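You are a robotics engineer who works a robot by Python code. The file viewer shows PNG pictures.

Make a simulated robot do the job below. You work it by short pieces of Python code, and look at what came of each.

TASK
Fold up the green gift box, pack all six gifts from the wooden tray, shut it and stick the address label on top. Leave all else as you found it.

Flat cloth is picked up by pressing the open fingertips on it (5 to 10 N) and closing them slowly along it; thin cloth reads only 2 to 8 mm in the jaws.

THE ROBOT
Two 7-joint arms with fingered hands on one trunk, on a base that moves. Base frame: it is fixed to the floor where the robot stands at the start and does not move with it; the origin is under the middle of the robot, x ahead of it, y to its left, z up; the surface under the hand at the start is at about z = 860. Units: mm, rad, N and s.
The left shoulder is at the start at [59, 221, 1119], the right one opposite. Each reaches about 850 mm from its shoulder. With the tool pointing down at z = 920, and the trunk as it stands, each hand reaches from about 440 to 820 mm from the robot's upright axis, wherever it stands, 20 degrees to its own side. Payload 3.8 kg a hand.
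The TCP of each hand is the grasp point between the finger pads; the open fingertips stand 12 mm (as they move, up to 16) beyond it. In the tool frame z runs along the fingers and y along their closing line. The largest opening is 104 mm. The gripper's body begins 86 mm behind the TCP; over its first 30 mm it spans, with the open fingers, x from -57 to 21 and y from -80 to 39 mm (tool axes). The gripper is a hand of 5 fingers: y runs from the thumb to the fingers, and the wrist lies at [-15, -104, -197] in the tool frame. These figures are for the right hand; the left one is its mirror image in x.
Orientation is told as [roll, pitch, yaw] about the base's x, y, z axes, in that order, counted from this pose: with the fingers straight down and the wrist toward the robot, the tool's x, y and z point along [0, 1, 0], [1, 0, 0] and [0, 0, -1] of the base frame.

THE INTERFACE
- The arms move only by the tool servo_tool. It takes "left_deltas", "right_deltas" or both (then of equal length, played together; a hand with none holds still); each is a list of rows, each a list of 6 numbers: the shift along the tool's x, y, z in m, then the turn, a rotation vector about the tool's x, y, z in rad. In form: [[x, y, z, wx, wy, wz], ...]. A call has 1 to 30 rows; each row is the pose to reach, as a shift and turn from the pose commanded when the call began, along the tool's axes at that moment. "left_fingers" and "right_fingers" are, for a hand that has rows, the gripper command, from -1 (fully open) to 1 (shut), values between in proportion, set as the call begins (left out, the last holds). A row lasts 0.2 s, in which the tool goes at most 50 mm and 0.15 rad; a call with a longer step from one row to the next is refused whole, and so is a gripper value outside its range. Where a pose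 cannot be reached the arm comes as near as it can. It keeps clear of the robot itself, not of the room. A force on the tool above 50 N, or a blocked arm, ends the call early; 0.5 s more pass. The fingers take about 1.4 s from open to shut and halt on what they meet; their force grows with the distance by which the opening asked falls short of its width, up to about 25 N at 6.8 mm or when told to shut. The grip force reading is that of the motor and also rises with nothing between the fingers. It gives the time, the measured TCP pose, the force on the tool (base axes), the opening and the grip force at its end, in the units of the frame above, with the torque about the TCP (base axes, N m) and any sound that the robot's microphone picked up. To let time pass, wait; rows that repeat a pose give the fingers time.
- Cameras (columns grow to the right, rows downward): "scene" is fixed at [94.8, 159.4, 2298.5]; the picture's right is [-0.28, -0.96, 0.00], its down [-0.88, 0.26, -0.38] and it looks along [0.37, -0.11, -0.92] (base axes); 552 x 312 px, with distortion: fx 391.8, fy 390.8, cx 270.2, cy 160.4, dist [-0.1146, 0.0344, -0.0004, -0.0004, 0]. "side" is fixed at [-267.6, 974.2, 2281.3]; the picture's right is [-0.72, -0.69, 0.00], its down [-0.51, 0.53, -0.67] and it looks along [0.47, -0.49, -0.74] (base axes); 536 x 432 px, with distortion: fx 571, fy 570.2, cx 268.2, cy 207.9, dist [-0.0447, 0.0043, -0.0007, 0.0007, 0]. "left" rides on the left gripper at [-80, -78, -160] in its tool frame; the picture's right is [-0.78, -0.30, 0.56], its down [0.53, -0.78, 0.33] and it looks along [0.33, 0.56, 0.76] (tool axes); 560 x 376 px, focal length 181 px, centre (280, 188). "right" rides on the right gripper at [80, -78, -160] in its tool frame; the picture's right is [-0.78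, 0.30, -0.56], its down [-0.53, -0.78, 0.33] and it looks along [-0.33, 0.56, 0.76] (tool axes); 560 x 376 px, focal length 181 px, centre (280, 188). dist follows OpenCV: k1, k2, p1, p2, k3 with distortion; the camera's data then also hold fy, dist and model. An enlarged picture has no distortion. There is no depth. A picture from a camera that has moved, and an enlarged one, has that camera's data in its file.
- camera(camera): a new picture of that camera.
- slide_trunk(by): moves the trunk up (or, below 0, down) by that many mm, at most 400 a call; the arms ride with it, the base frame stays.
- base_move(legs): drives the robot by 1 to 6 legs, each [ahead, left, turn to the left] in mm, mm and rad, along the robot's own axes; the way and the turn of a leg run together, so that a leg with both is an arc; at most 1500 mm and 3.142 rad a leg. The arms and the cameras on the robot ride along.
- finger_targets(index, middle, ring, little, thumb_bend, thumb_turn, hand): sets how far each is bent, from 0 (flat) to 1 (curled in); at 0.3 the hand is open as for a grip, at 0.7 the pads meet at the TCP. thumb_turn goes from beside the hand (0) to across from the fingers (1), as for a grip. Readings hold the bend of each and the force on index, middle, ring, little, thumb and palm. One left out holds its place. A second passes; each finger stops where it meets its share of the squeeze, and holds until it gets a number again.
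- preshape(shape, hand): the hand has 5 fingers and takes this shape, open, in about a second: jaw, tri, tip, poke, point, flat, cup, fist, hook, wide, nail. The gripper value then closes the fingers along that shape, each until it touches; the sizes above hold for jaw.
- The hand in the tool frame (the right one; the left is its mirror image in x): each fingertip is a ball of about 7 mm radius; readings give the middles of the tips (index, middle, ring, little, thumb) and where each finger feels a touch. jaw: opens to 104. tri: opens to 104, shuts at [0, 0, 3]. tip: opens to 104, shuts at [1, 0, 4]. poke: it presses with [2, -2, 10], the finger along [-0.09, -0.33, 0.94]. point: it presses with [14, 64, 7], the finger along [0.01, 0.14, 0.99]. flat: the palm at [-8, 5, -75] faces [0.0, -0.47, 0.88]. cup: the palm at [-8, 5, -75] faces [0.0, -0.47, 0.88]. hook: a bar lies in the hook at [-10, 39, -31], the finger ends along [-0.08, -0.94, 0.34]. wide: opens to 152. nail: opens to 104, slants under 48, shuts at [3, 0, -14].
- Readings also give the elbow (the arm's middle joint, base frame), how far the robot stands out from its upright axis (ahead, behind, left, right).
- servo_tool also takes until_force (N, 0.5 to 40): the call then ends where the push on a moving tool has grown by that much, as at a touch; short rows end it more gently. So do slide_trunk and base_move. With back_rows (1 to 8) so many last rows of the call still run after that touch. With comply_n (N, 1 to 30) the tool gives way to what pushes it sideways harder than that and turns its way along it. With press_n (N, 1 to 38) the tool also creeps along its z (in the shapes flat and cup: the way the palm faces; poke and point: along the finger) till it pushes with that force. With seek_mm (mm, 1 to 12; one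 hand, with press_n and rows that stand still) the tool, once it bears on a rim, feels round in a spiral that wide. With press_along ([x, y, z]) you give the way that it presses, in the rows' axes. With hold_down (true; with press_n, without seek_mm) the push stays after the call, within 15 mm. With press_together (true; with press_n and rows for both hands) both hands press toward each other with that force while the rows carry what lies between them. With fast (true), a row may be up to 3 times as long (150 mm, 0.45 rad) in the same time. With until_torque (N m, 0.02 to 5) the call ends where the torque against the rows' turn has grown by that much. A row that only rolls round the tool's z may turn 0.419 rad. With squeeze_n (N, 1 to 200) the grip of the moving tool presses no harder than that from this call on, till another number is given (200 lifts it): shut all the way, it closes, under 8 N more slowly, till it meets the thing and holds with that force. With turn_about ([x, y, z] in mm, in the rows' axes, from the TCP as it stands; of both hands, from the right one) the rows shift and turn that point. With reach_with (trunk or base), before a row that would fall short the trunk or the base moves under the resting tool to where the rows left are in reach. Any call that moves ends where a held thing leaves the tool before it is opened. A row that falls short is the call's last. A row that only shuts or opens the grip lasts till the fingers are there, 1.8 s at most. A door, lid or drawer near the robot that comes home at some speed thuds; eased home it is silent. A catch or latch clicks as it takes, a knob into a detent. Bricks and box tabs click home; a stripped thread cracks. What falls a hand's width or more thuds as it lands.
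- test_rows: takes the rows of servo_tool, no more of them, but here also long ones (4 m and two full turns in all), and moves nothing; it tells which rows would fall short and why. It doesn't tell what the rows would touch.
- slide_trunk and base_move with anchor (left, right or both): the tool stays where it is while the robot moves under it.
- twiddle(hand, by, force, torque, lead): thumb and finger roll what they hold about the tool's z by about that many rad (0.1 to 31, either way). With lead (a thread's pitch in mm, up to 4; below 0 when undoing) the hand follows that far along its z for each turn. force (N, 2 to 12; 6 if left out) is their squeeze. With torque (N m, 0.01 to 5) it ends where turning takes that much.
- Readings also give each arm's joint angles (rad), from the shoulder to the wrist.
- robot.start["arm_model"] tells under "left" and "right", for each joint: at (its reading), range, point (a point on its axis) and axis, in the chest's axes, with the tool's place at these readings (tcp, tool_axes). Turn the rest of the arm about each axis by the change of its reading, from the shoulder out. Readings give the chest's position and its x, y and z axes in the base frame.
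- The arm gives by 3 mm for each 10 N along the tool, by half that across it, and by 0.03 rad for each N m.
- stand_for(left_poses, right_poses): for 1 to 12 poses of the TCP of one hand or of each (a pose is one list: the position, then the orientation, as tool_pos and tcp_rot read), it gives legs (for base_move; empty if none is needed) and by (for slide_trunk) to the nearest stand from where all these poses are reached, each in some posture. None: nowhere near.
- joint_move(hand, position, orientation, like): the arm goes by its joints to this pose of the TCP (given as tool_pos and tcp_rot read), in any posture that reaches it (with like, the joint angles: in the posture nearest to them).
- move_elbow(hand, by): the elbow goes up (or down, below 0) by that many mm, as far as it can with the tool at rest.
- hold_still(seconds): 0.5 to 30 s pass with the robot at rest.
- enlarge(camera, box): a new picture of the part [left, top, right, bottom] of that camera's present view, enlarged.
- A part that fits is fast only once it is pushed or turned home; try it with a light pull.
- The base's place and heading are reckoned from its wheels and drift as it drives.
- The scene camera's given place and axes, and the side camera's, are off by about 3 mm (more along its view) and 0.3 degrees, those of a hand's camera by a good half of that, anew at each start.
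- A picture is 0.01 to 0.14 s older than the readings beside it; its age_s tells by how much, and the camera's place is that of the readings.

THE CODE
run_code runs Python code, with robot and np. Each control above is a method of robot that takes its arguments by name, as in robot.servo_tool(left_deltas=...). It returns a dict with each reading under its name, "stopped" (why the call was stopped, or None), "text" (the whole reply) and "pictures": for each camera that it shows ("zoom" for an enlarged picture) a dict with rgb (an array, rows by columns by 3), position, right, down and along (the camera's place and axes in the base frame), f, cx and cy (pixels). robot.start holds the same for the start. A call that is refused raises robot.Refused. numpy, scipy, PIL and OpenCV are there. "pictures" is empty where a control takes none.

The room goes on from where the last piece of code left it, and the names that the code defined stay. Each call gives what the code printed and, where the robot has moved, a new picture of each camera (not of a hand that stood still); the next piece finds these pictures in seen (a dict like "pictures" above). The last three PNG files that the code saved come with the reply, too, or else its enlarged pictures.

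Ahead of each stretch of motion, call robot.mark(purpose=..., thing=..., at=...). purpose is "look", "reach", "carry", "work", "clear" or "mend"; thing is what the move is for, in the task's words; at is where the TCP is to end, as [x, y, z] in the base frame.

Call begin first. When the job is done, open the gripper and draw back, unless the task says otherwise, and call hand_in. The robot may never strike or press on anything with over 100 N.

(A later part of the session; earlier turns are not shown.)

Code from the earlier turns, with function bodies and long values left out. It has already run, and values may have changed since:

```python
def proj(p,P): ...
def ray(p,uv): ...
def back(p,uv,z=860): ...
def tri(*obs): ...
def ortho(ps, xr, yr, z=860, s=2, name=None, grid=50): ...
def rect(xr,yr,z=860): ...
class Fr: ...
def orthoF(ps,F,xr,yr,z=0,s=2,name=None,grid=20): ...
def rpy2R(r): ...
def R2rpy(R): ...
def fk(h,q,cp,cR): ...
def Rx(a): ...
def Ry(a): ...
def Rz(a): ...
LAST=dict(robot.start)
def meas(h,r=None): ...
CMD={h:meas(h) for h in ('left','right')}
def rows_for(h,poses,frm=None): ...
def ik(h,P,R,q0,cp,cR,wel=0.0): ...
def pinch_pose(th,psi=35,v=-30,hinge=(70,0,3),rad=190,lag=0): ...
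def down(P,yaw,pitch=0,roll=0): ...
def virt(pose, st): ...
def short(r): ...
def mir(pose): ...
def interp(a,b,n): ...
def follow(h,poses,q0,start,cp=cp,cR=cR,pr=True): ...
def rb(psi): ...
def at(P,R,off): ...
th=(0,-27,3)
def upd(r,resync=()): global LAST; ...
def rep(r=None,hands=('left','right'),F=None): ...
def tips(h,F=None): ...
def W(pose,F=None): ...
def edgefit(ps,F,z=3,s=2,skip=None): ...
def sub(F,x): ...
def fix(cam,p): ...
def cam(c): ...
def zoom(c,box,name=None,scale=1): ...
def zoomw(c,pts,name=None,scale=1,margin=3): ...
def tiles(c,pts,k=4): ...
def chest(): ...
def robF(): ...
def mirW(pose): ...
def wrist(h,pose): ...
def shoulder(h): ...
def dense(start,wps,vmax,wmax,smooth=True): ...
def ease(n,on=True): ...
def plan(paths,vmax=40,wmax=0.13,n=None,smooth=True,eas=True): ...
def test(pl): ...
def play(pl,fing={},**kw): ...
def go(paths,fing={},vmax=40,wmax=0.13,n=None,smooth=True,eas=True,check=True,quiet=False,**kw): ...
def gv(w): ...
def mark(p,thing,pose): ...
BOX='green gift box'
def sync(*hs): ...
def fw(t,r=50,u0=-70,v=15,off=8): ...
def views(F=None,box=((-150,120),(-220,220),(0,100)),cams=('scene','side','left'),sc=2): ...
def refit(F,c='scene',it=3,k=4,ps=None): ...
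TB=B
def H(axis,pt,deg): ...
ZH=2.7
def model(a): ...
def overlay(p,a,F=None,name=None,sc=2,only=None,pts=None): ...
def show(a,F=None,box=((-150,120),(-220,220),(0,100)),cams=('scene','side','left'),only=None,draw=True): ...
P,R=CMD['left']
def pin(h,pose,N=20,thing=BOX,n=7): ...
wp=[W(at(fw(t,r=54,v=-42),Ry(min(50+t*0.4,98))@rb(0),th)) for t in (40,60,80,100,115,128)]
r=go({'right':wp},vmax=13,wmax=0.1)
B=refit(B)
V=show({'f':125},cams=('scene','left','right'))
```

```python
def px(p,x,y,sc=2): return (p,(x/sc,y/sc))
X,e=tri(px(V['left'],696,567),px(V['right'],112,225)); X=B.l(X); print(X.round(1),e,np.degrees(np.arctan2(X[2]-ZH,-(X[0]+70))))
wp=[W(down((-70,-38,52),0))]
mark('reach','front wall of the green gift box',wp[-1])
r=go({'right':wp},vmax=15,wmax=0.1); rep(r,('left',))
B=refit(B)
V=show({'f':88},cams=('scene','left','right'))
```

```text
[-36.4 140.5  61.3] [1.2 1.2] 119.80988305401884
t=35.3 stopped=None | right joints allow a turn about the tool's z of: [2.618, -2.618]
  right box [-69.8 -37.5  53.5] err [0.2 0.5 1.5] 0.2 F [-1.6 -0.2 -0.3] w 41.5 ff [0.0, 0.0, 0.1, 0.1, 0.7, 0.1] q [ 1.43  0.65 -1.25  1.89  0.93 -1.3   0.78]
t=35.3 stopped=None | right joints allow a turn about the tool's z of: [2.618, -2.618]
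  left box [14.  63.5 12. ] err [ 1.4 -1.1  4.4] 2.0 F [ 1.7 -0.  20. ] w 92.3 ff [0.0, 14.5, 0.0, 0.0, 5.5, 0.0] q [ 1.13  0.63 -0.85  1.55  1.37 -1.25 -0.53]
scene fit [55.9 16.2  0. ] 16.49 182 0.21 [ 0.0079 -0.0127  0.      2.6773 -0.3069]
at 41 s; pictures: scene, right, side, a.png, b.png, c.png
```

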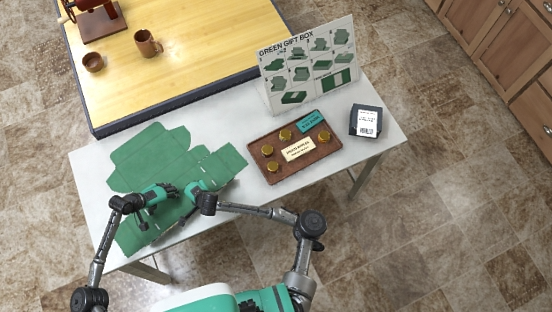

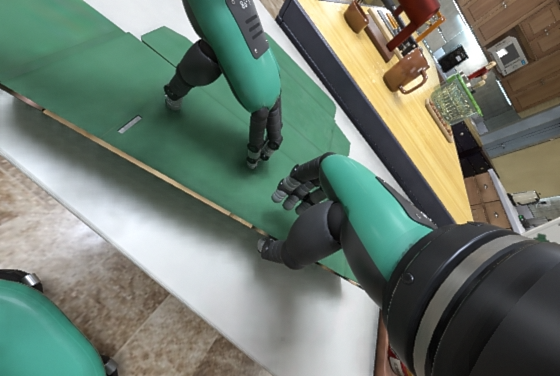

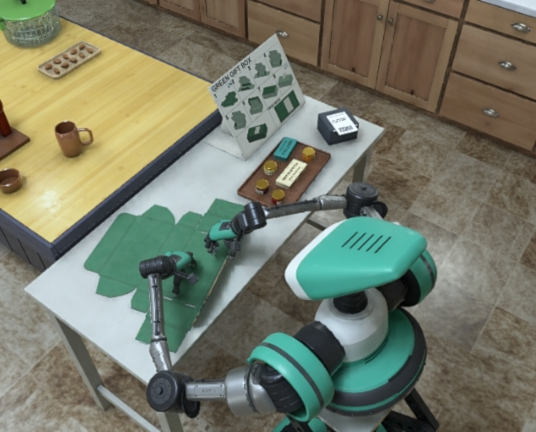

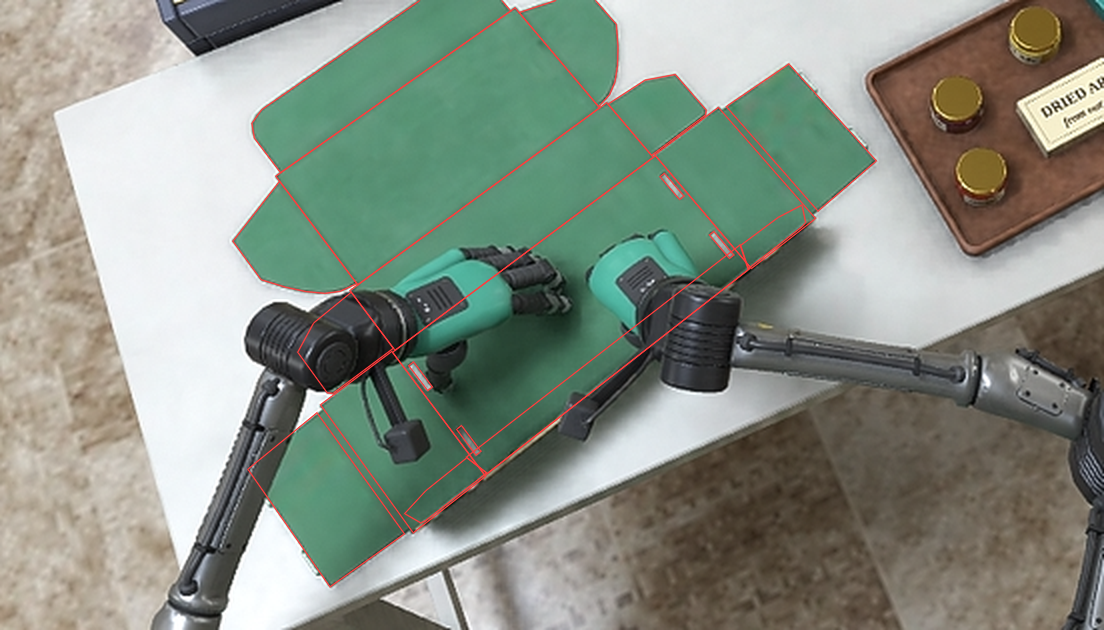

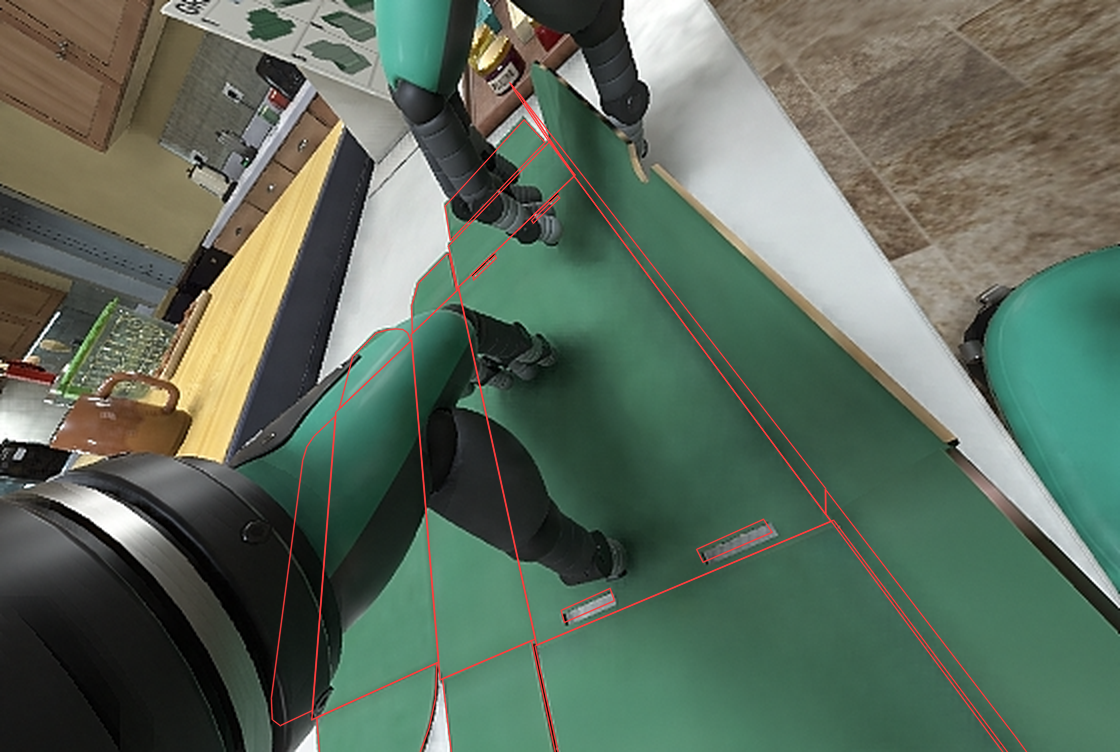

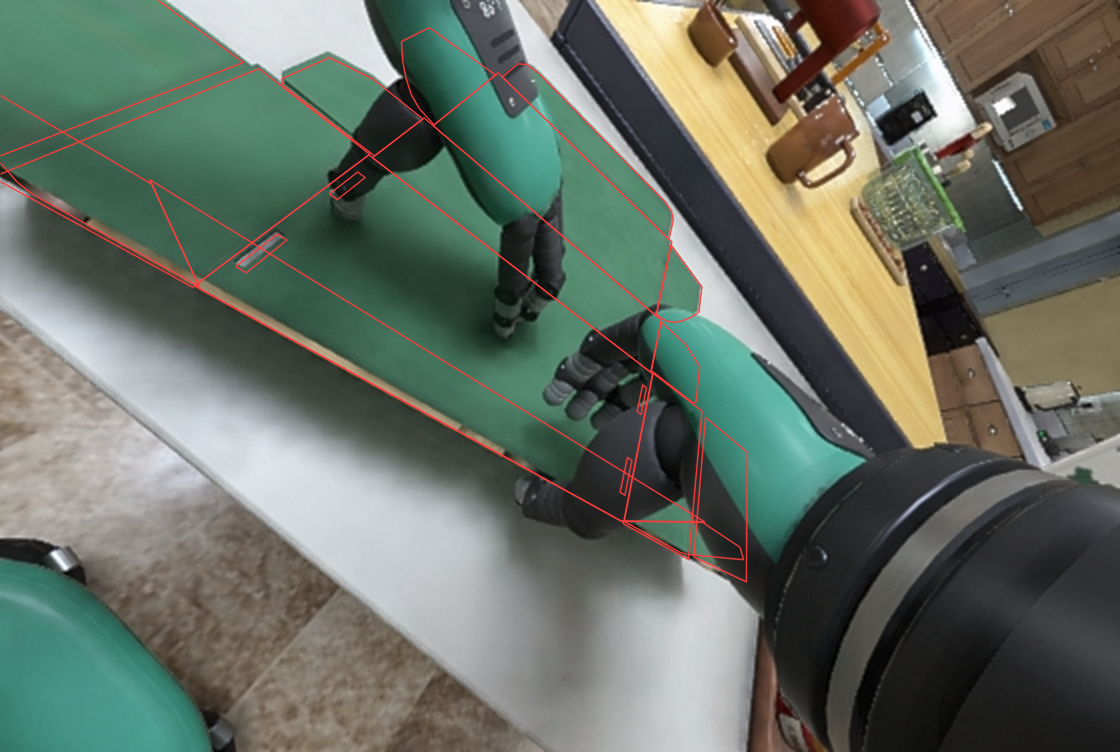

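```python
wp=[W(at(fw(t,r=52,v=-42),Ry(92)@rb(0),th)) for t in (85,105,125,145,160,172)]
mark('work','front wall of the green gift box',wp[-1])
r=go({'right':wp},vmax=14,wmax=0.1); rep(r,('left',))
print(tips('right').round(1).tolist(),tips('left').round(1).tolist())
V=show({'f':165},cams=('scene','left','right'))
```

```text
t=43.8 stopped=None | right joints allow a turn about the tool's z of: [1.745, -1.396]
  right box [  3.8 -39.4  35.9] err [-3.7  2.6 15.7] 1.0 F [-11.9   0.9  22.4] w 47.5 ff [0.1, 0.0, 0.0, 0.0, 25.0, 0.0] q [ 1.46  0.41 -1.26  1.47  0.96 -1.24  0.61]
t=43.8 stopped=None | right joints allow a turn about the tool's z of: [1.745, -1.396]
  left box [10.7 64.5 12.5] err [-1.9 -0.1  4.9] 2.0 F [ 3.7 -3.1 19.7] w 92.3 ff [0.0, 13.3, 0.0, 0.0, 7.0, 0.1] q [ 1.13  0.63 -0.85  1.54  1.37 -1.24 -0.53]
[[31.5, -33.2, 30.5], [31.1, -49.9, 29.6], [31.4, -66.1, 34.3], [34.5, -82.7, 46.4], [-33.5, -40.6, 34.6]] [[3.4, 6.4, 11.2], [22.1, 4.9, 9.9], [36.8, 3.3, 14.6], [52.7, 7.2, 33.6], [11.8, 121.0, 10.6]]
at 46 s; pictures: scene, right, side, a.png, b.png, c.png
```

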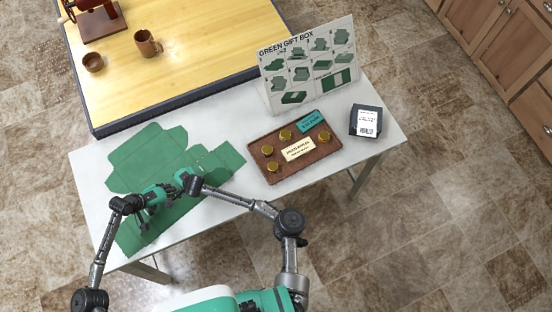

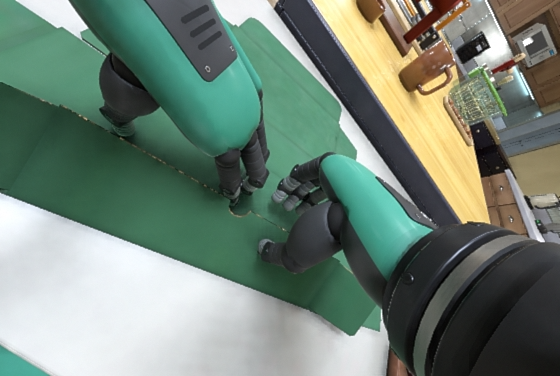

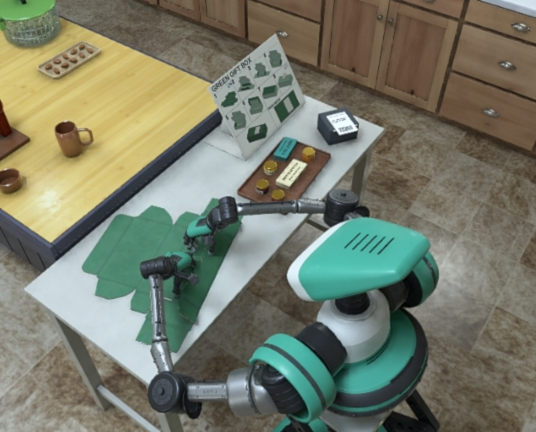

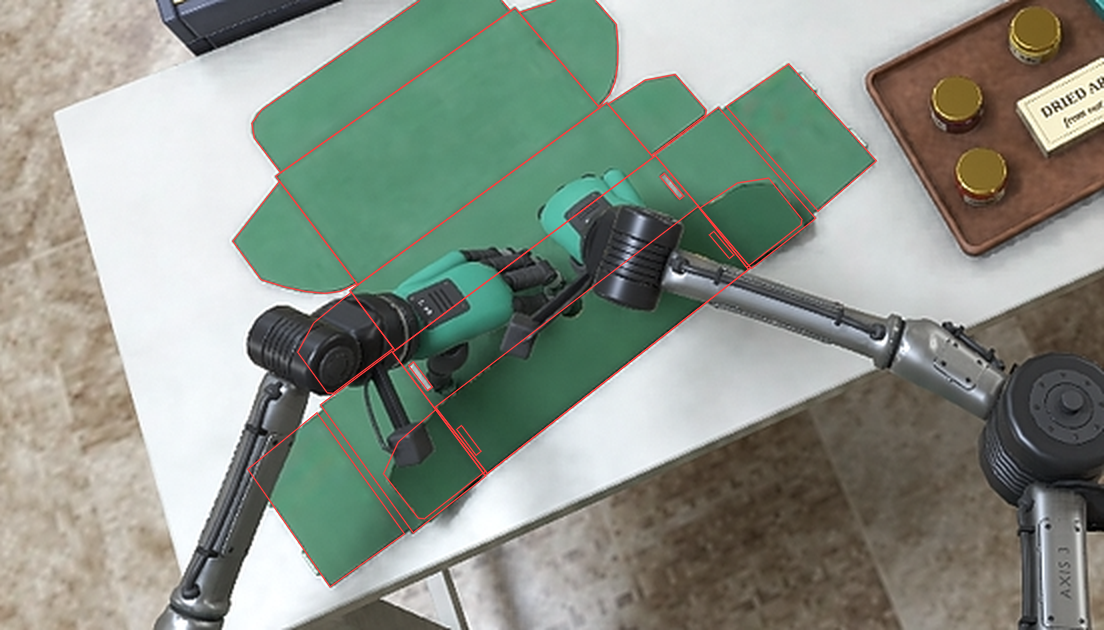

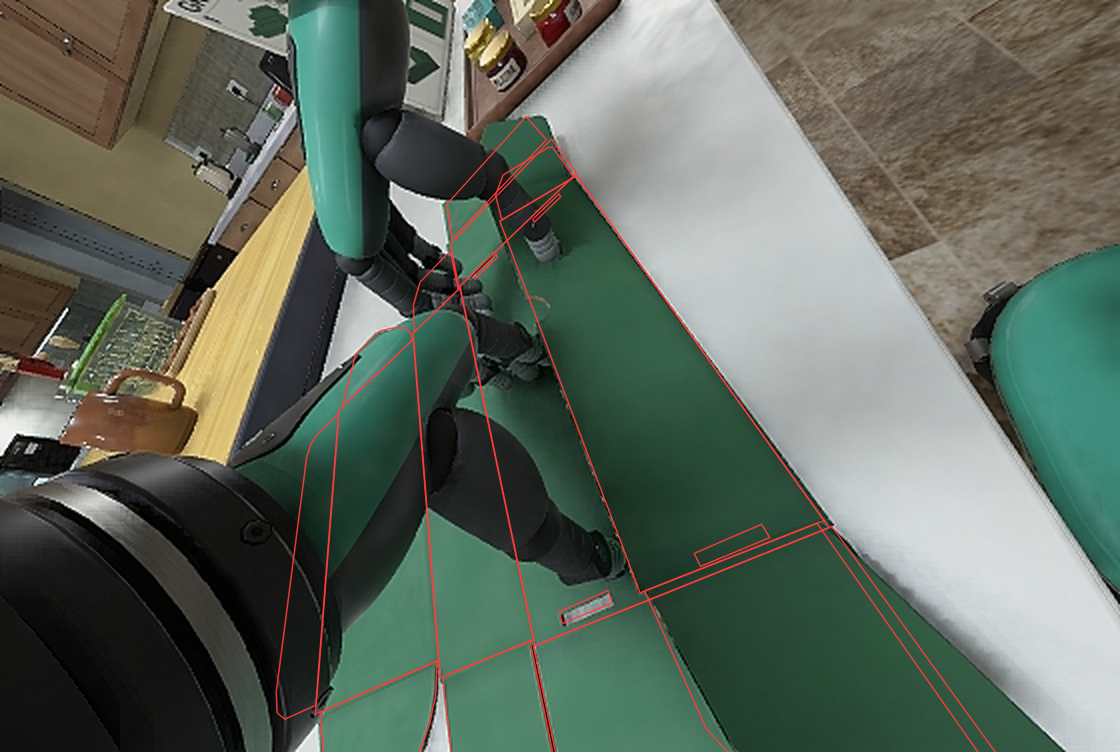

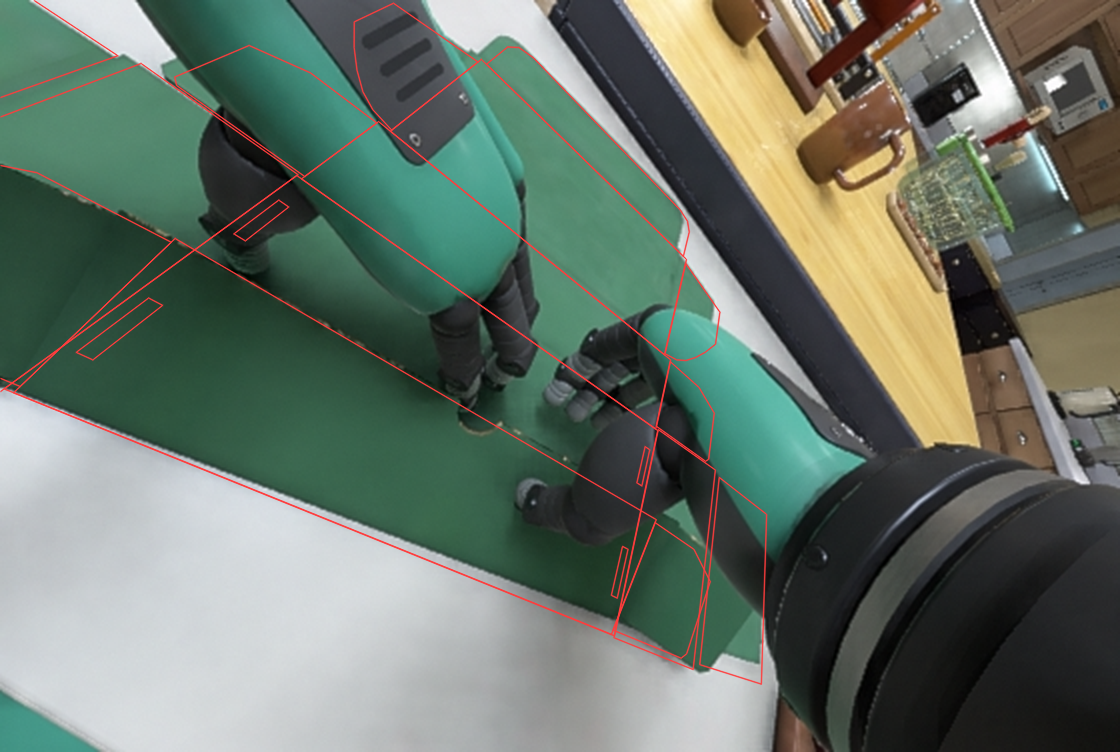

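```python
wp=[W(at(fw(t,r=52,v=-42),Ry(92)@rb(0),th)) for t in (140,110)]+[W(down((-72,-38,52),0))]
mark('work','front wall of the green gift box',wp[-1])
r=go({'right':wp},vmax=22,wmax=0.1); rep(r,('left',))
B=refit(B)
V=show({'f':78},cams=('scene','left','right'))
```

```text
t=48.6 stopped=None | right joints allow a turn about the tool's z of: [2.618, -2.618]
  right box [-71.2 -36.2  52.4] err [0.8 1.8 0.4] 0.3 F [ 0.9 -0.5  0.1] w 39.8 ff [0.0, 0.0, 0.0, 0.0, 0.1, 0.1] q [ 1.42  0.65 -1.24  1.9   0.92 -1.31  0.78]
t=48.6 stopped=None | right joints allow a turn about the tool's z of: [2.618, -2.618]
  left box [14.9 63.6 12.5] err [ 2.3 -1.   4.9] 1.9 F [ 3.   1.7 20.9] w 92.2 ff [0.0, 14.7, 0.0, 0.1, 6.7, 0.0] q [ 1.13  0.63 -0.85  1.55  1.37 -1.25 -0.52]
scene fit [61.4 18.9  0. ] 18.7 185 0.14 [-0.006  -0.017   0.      2.8349 -0.3396]
at 54 s; pictures: scene, right, side, a.png, b.png, c.png
```

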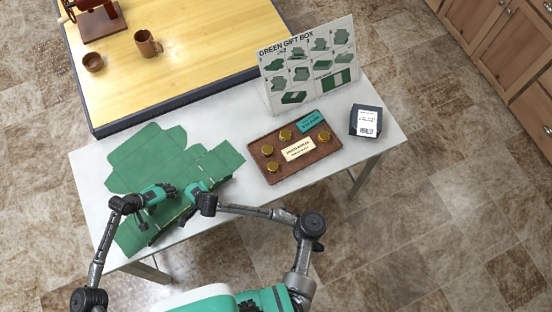

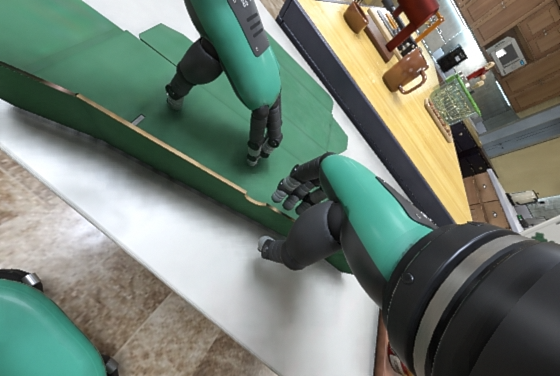

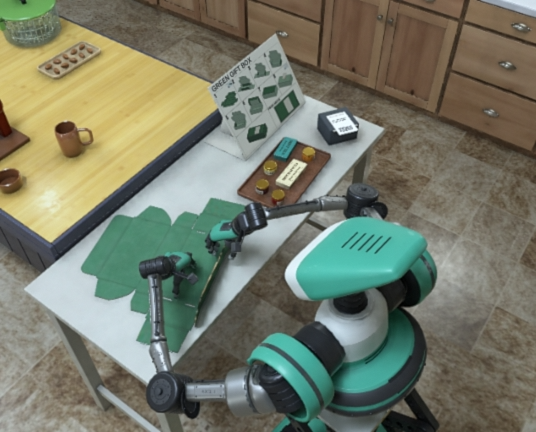

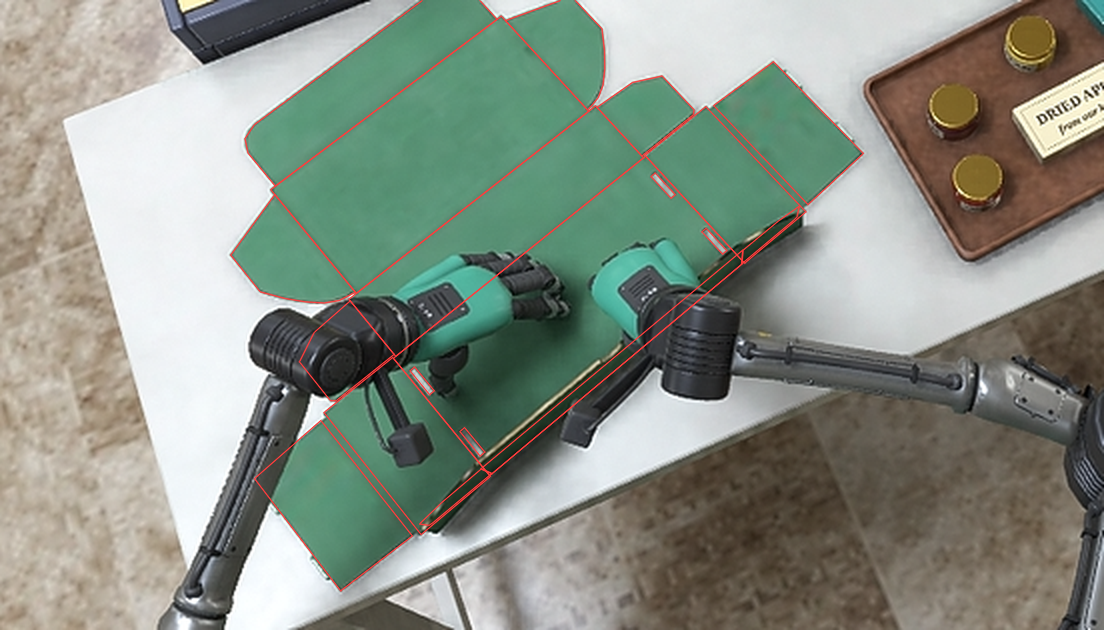

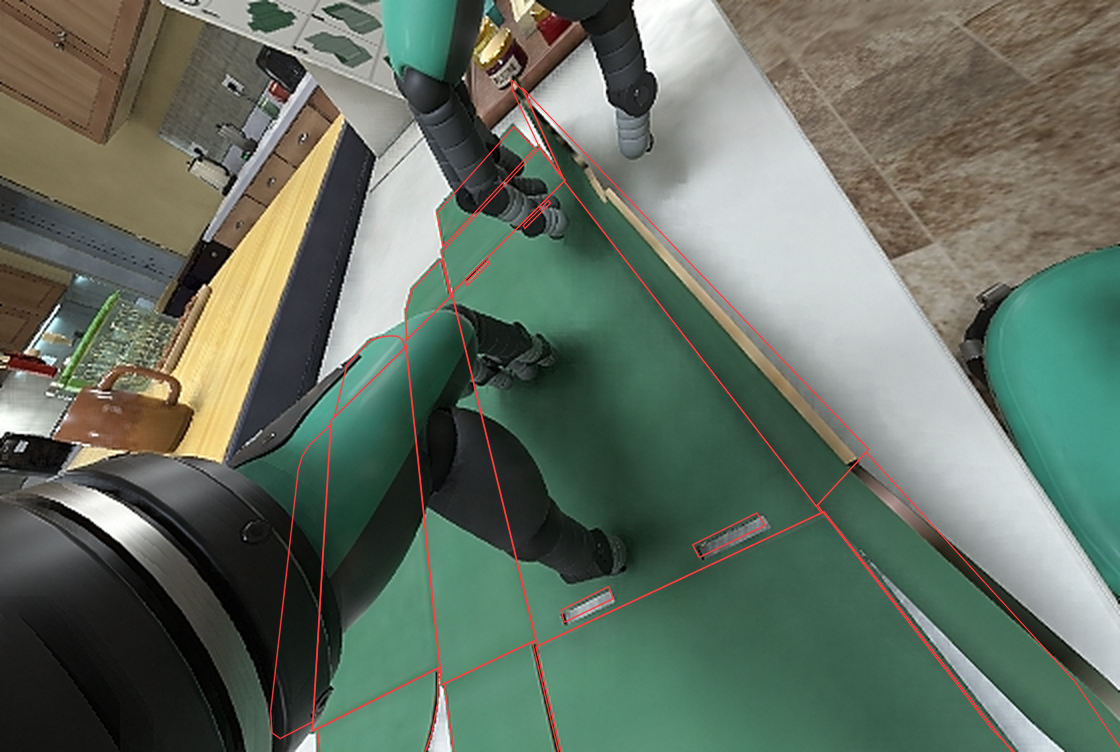

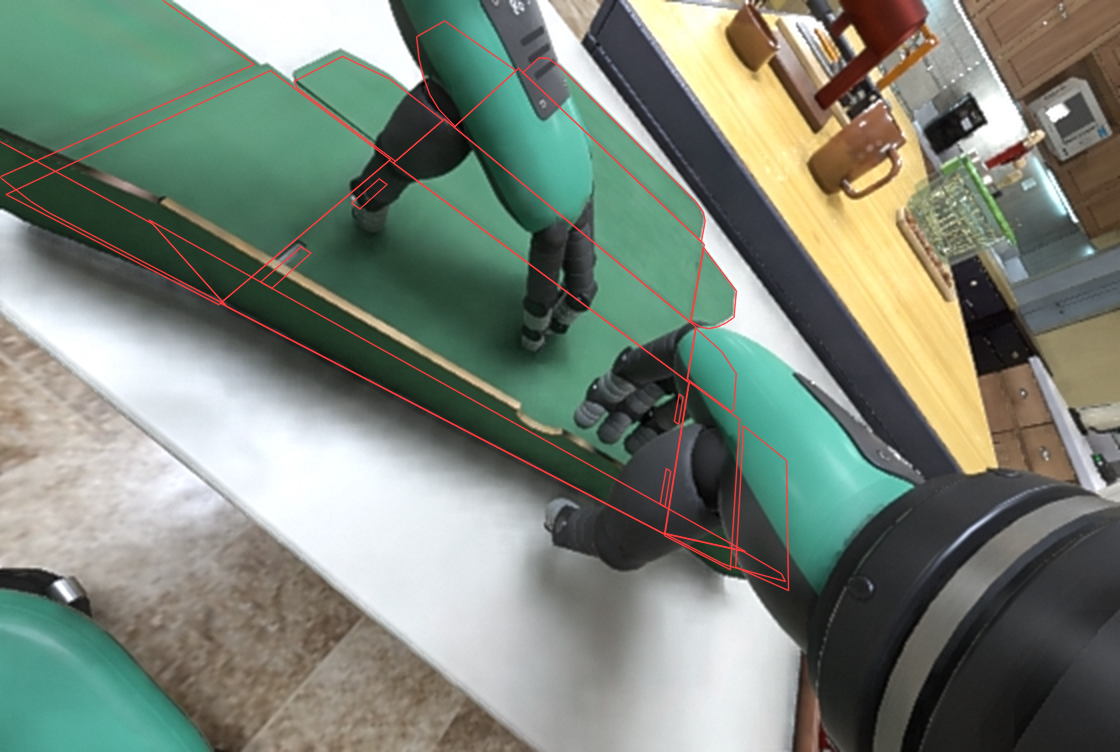

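```python
print(B.l(meas('right')[0]))
wp=[W(down((-76,-30,50),0,6))]
mark('reach','front wall of the green gift box',wp[-1])
r=go({'right':wp},{'right':1},vmax=6,wmax=0.05,n=6,squeeze_n=22)
sync('left'); P,R=CMD['left']
Lw=[(P+[0,0,40],R),W(down((60,200,110),-90,10))]
mark('clear',BOX,Lw[-1])
r=go({'left':Lw},vmax=40)
r=upd(robot.preshape(shape='flat',hand='left')); rep(r); print(LAST['left_fingertips'],LAST['left_bend'])
B=refit(B)
V=show({'f':83},box=((-150,160),(-100,400),(0,200)),cams=('scene','side','right'))
```

```text
[-78.63720248 -34.19376352  52.4       ]
t=56.7 stopped=None | right joints allow a turn about the tool's z of: [2.443, -3.316]
  right box [-76.2 -28.9  50.8] err [-0.2  1.1  0.8] 0.4 F [ 0.4 -0.4  0.6] w 0.0 ff [0.1, 1.0, 0.6, 0.0, 1.6, 0.0] q [ 1.38  0.69 -1.24  1.96  0.83 -1.21  0.8 ]
t=59.6 stopped=None | left joints allow a turn about the tool's z of: [2.094, -3.665]
  left box [ 61.3 195.9  99.6] err [  1.3  -4.1 -10.4] 1.7 F [-0.1 -0.6  0.4] w 99.0 ff [0.0, 0.0, 0.1, 0.1, 0.0, 0.0] q [ 1.07  0.94 -0.58  1.57  1.7  -1.37 -0.71]
t=60.5 stopped=None
  left box [ 60.9 197.4 100.3] err [ 0.9 -2.6 -9.7] 1.7 F [0.4 0.4 0. ] w 0.1 ff [0.0, 0.1, 0.0, 0.1, 0.0, 0.0] q [ 1.07  0.94 -0.57  1.57  1.7  -1.37 -0.71]
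  right box [-75.1 -32.   49.6] err [ 0.9 -2.  -0.4] 0.1 F [ 0.2 -1.   3. ] w 0.0 ff [8.8, 6.6, 3.5, 0.5, 19.5, 0.0] q [ 1.37  0.69 -1.24  1.96  0.82 -1.2   0.79]
[[-11.4, 93.4, -22.0], [10.4, 101.4, -13.6], [32.2, 93.4, -19.1], [53.4, 72.9, -32.3], [-47.0, 52.5, -44.7]] [0.01, 0.04, 0.04, 0.04, 0.33, 0.18]
scene fit [65.4 15.2  0. ] 16.25 196 0.21 [ 0.0131  0.0102 -0.      3.0914 -0.3365]
at 60 s; pictures: scene, right, left, side, a.png, b.png, c.png
```

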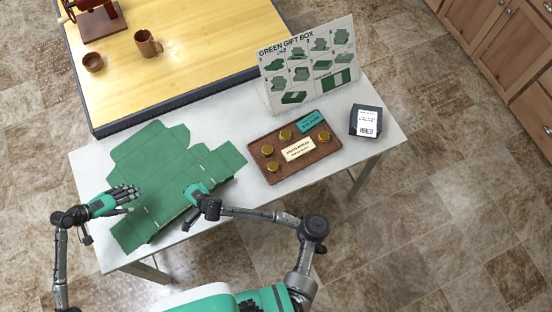

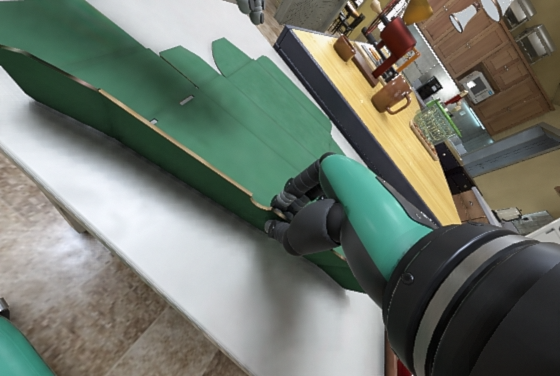

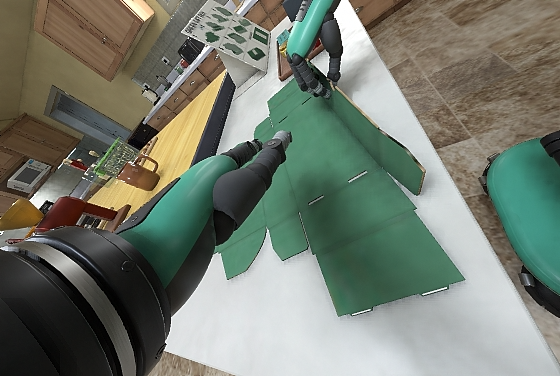

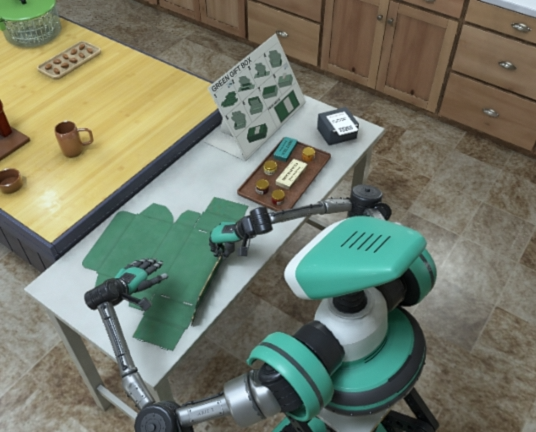

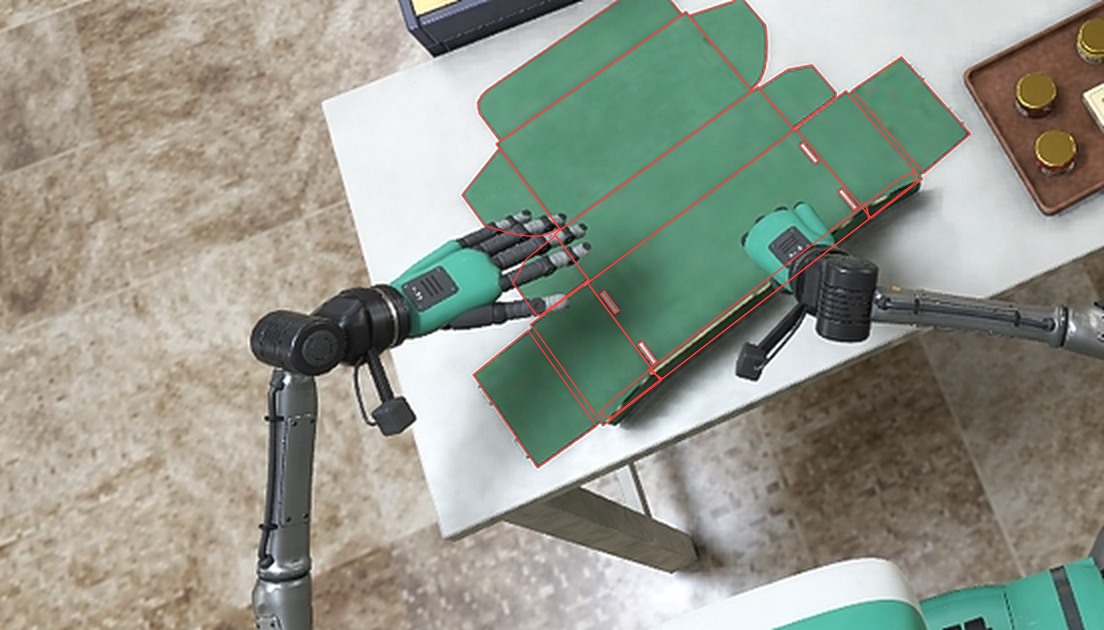

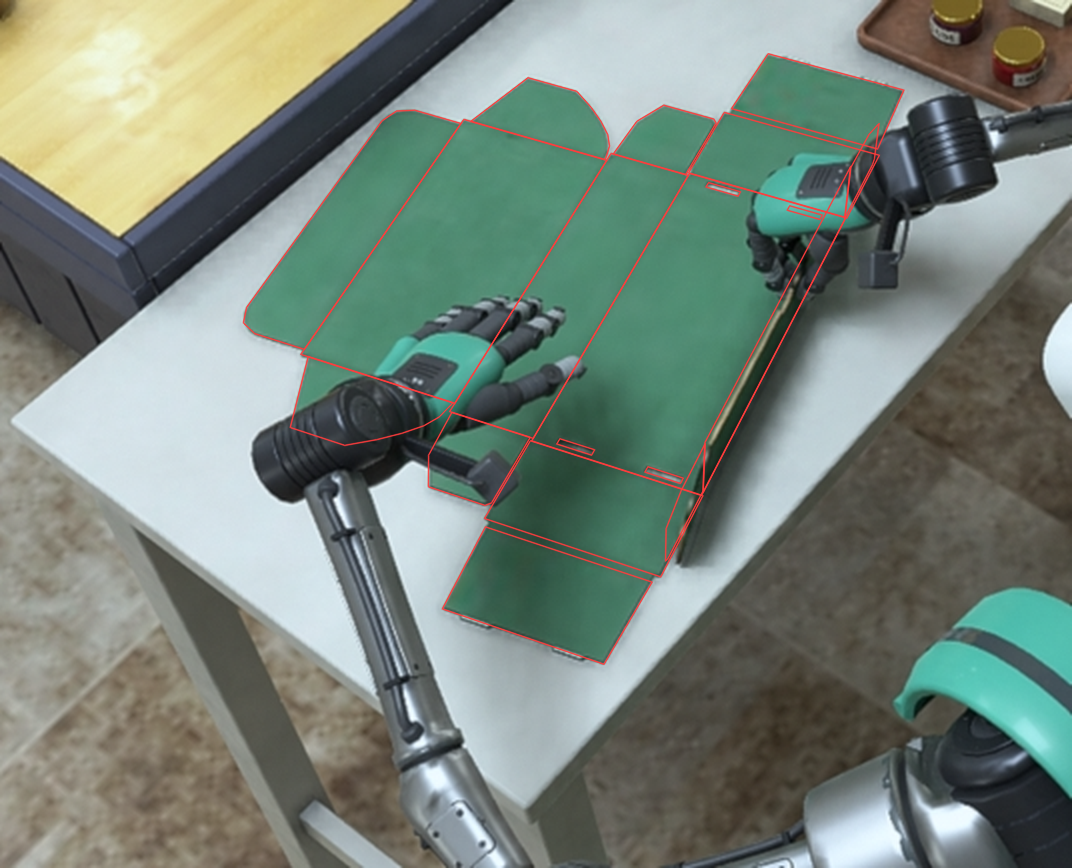

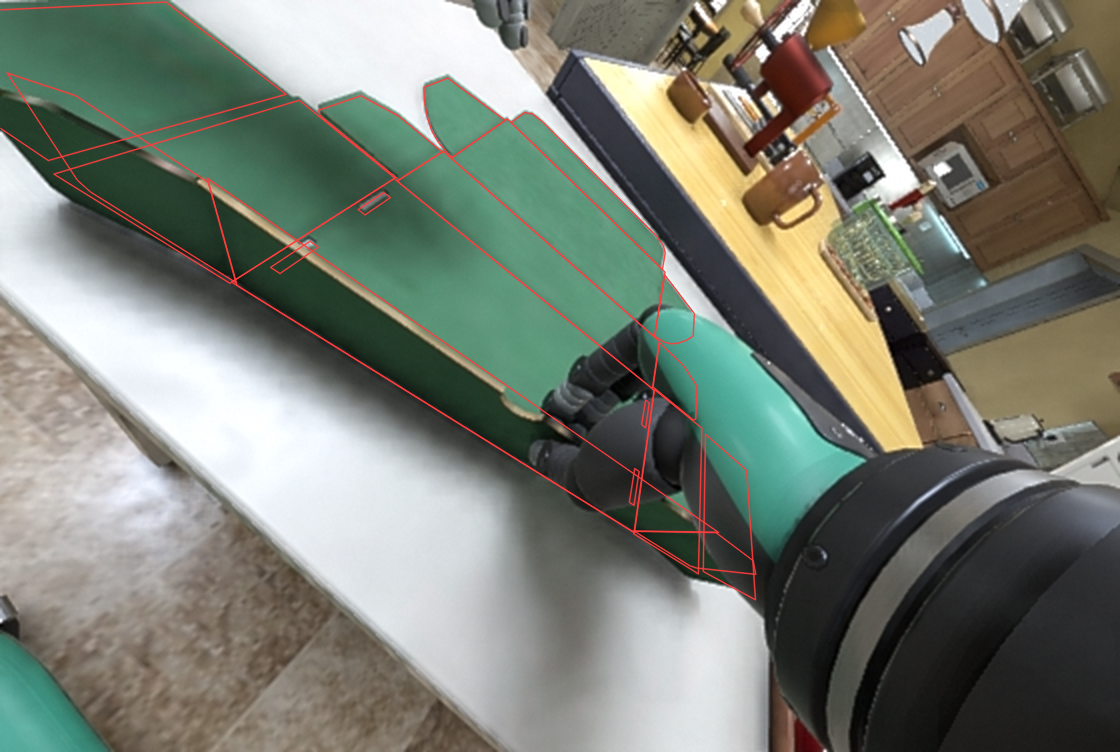

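```python
sync('left')
robot.mark(purpose='reach',thing='back wall of the green gift box',at=B.w([130,120,20]).round().tolist())
r=upd(robot.finger_targets(hand='left',thumb_bend=0.9,thumb_turn=0.2)); rep(r); print(LAST['left_fingertips'],LAST['left_bend'])
nn=np.array([0,-0.47,0.88]); al=np.array([0,0.88,0.47]); T_=np.array(LAST['left_fingertips']); print((T_@al).round(),(T_@nn).round())
V=show({},box=((-20,140),(80,330),(80,220)),cams=('scene','side','right'),draw=False)
```

```text
t=61.8 stopped=None
  left box [ 49.6 204.4 100.2] err [-0.  -0.1 -0.1] 0.0 F [0.6 0.5 0.3] w 63.1 ff [0.0, 0.1, 0.1, 0.0, 0.0, 0.1] q [ 1.07  0.94 -0.57  1.57  1.7  -1.37 -0.71]
  right box [-76.4 -30.6  49.6] err [ 1.  -2.  -0.4] 0.3 F [-0.7  0.4  3.3] w 0.0 ff [8.8, 6.5, 3.6, 0.5, 19.4, 0.0] q [ 1.37  0.69 -1.24  1.96  0.82 -1.2   0.79]
[[-11.6, 96.3, -25.2], [11.1, 106.1, -19.3], [33.4, 97.6, -24.6], [53.6, 73.4, -33.1], [-55.0, 33.3, -42.2]] [0.0, 0.0, 0.0, 0.03, 0.93, 0.2]
[73. 84. 74. 49.  9.] [-67. -67. -68. -64. -53.]
at 62 s; pictures: scene, left, side, a.png, b.png, c.png
```

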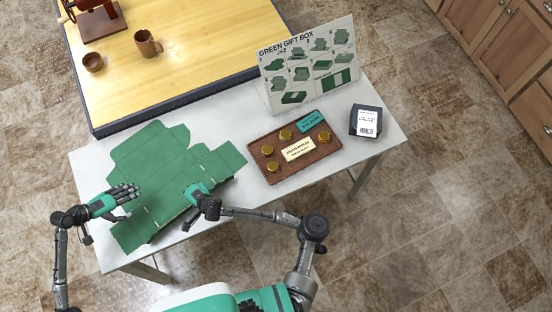

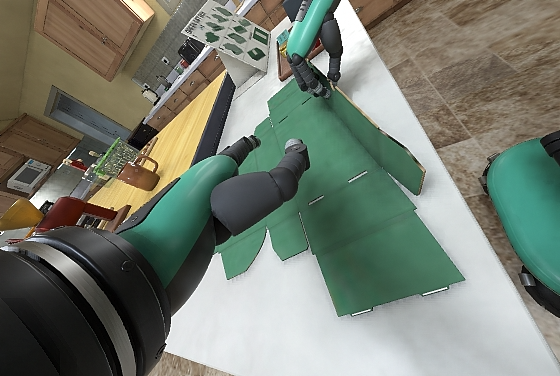

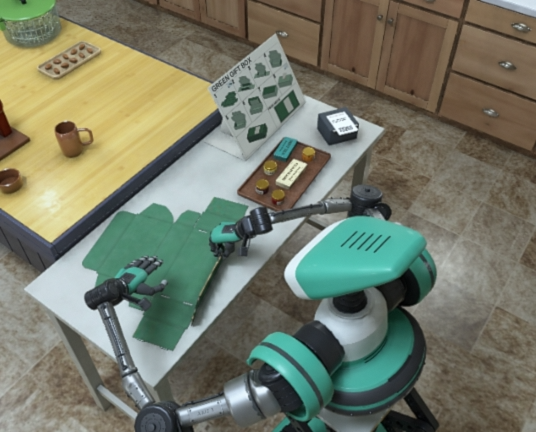

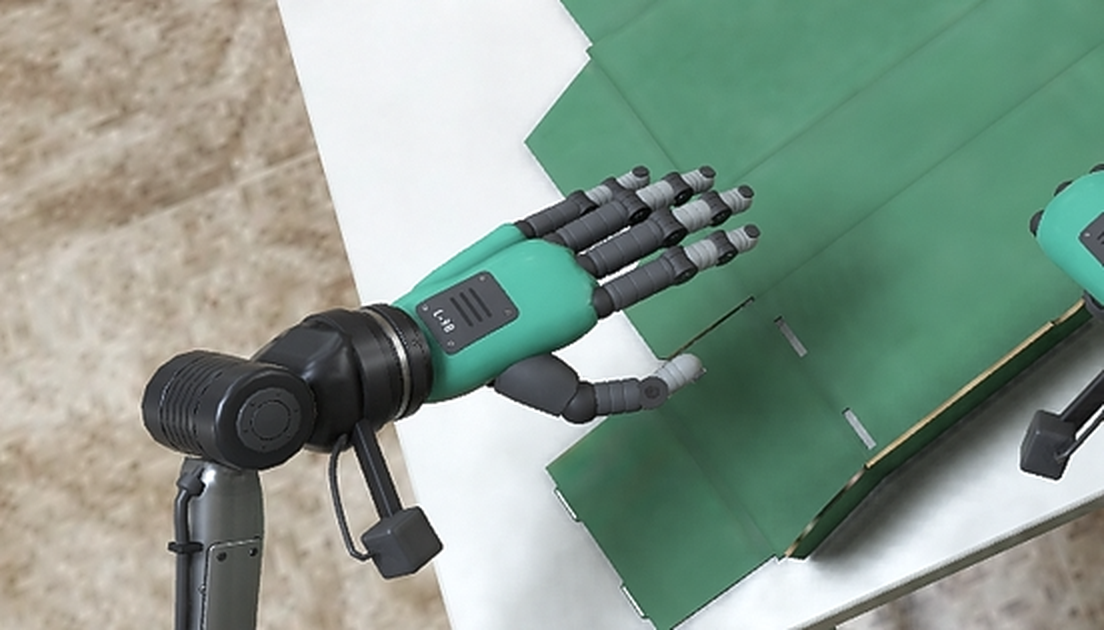

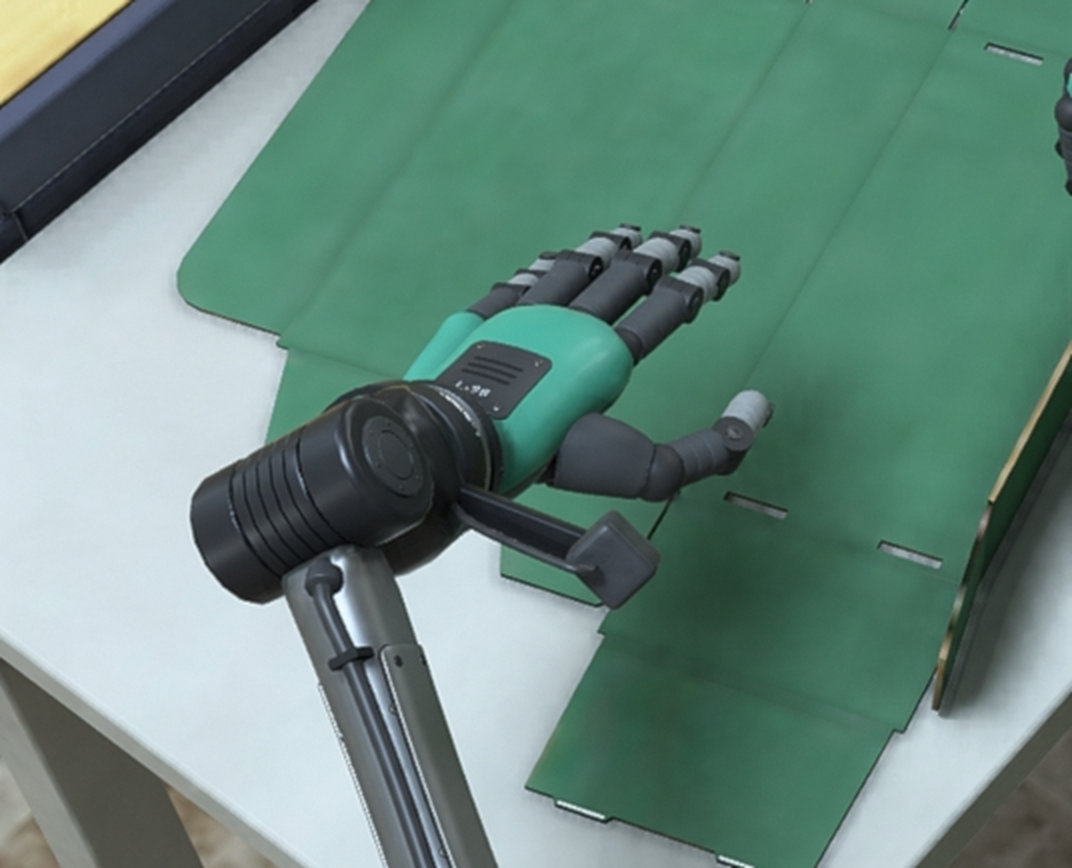

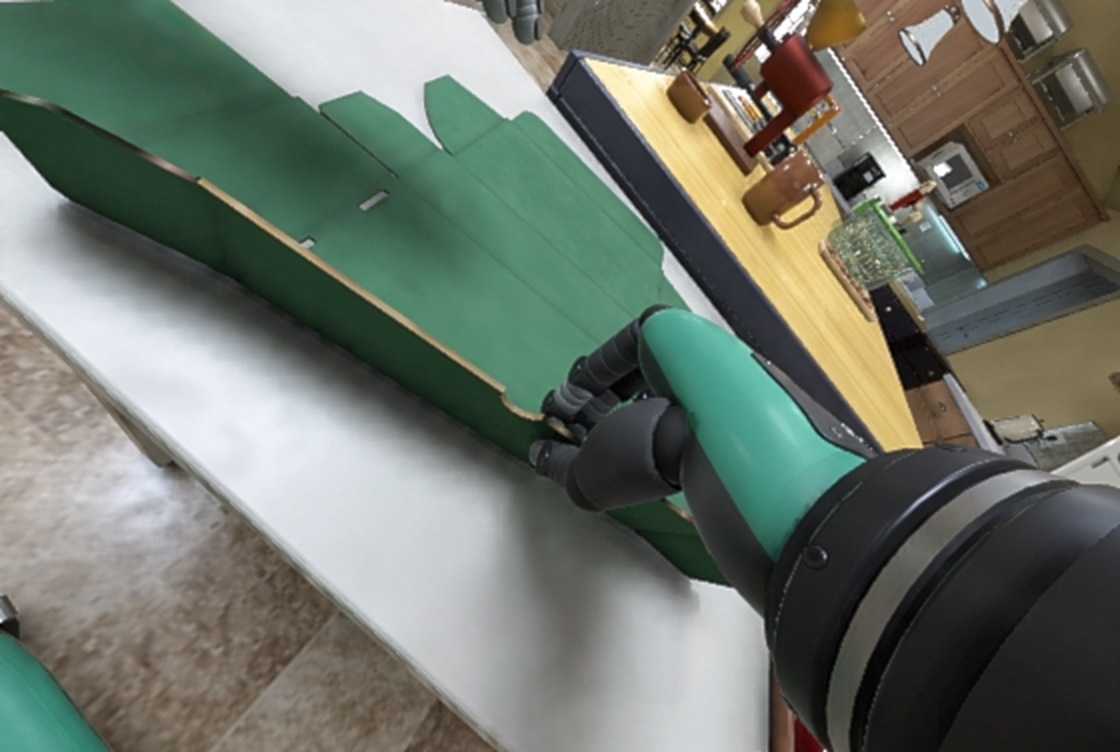

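```python
def tf(u,v,deg): o=TB.w([u,v,0]); return Fr(o[0],o[1],TB.a+np.radians(deg))
def carry(pose,F0,F1,dz=0): return F1.w(F0.l(pose[0]))+[0,0,dz], F1.R@F0.R.T@pose[1]
B2=tf(42,15,30)
IX=np.array([-11.6,96.3,-25.2])
def Lp(u,v,z,yaw=-120,sl=14,F=None): return W(at((u,v,z),down((0,0,0),yaw,28-sl)[1],IX),F or B2)
def bw(t,s=66,off=8):
    t=np.radians(t); return 70+s*np.cos(t)+off*np.sin(t), ZH+s*np.sin(t)-off*np.cos(t)
seq=[Lp(150,300,100),Lp(130,240,18),Lp(136,122,18)]+[Lp(bw(t)[0],122,bw(t)[1]) for t in (40,70,100,125,145)]
print([int(np.linalg.norm(wrist('left',p)-shoulder('left'))) for p in seq])
print(robot.test_rows(left_deltas=rows_for('left',seq))['text'][:500])
Rl=carry(CMD['right'],B,B2,150)
seqR=[Rl,carry(CMD['right'],B,B2,0),W(down((-10,80,100),0),B2),W(down((-10,80,14),0),B2),W(down((-50,80,110),0),B2)]
print(robot.test_rows(right_deltas=rows_for('right',seqR))['text'][:500])
```

```text
[583, 575, 600, 586, 558, 525, 500, 486]
every row is in reach
left fingertips at the last pose, as now bent (base frame): [[544.0, 473.0, 905.0], [568.0, 465.0, 902.0], [589.0, 477.0, 905.0], [606.0, 506.0, 907.0], [492.0, 530.0, 906.0]]
every row is in reach
right fingertips at the last pose, as now bent (base frame): [[513.0, 403.0, 967.0], [524.0, 390.0, 966.0], [533.0, 376.0, 970.0], [542.0, 363.0, 982.0], [507.0, 390.0, 968.0]]
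at 62 s; pictures: scene, side
```

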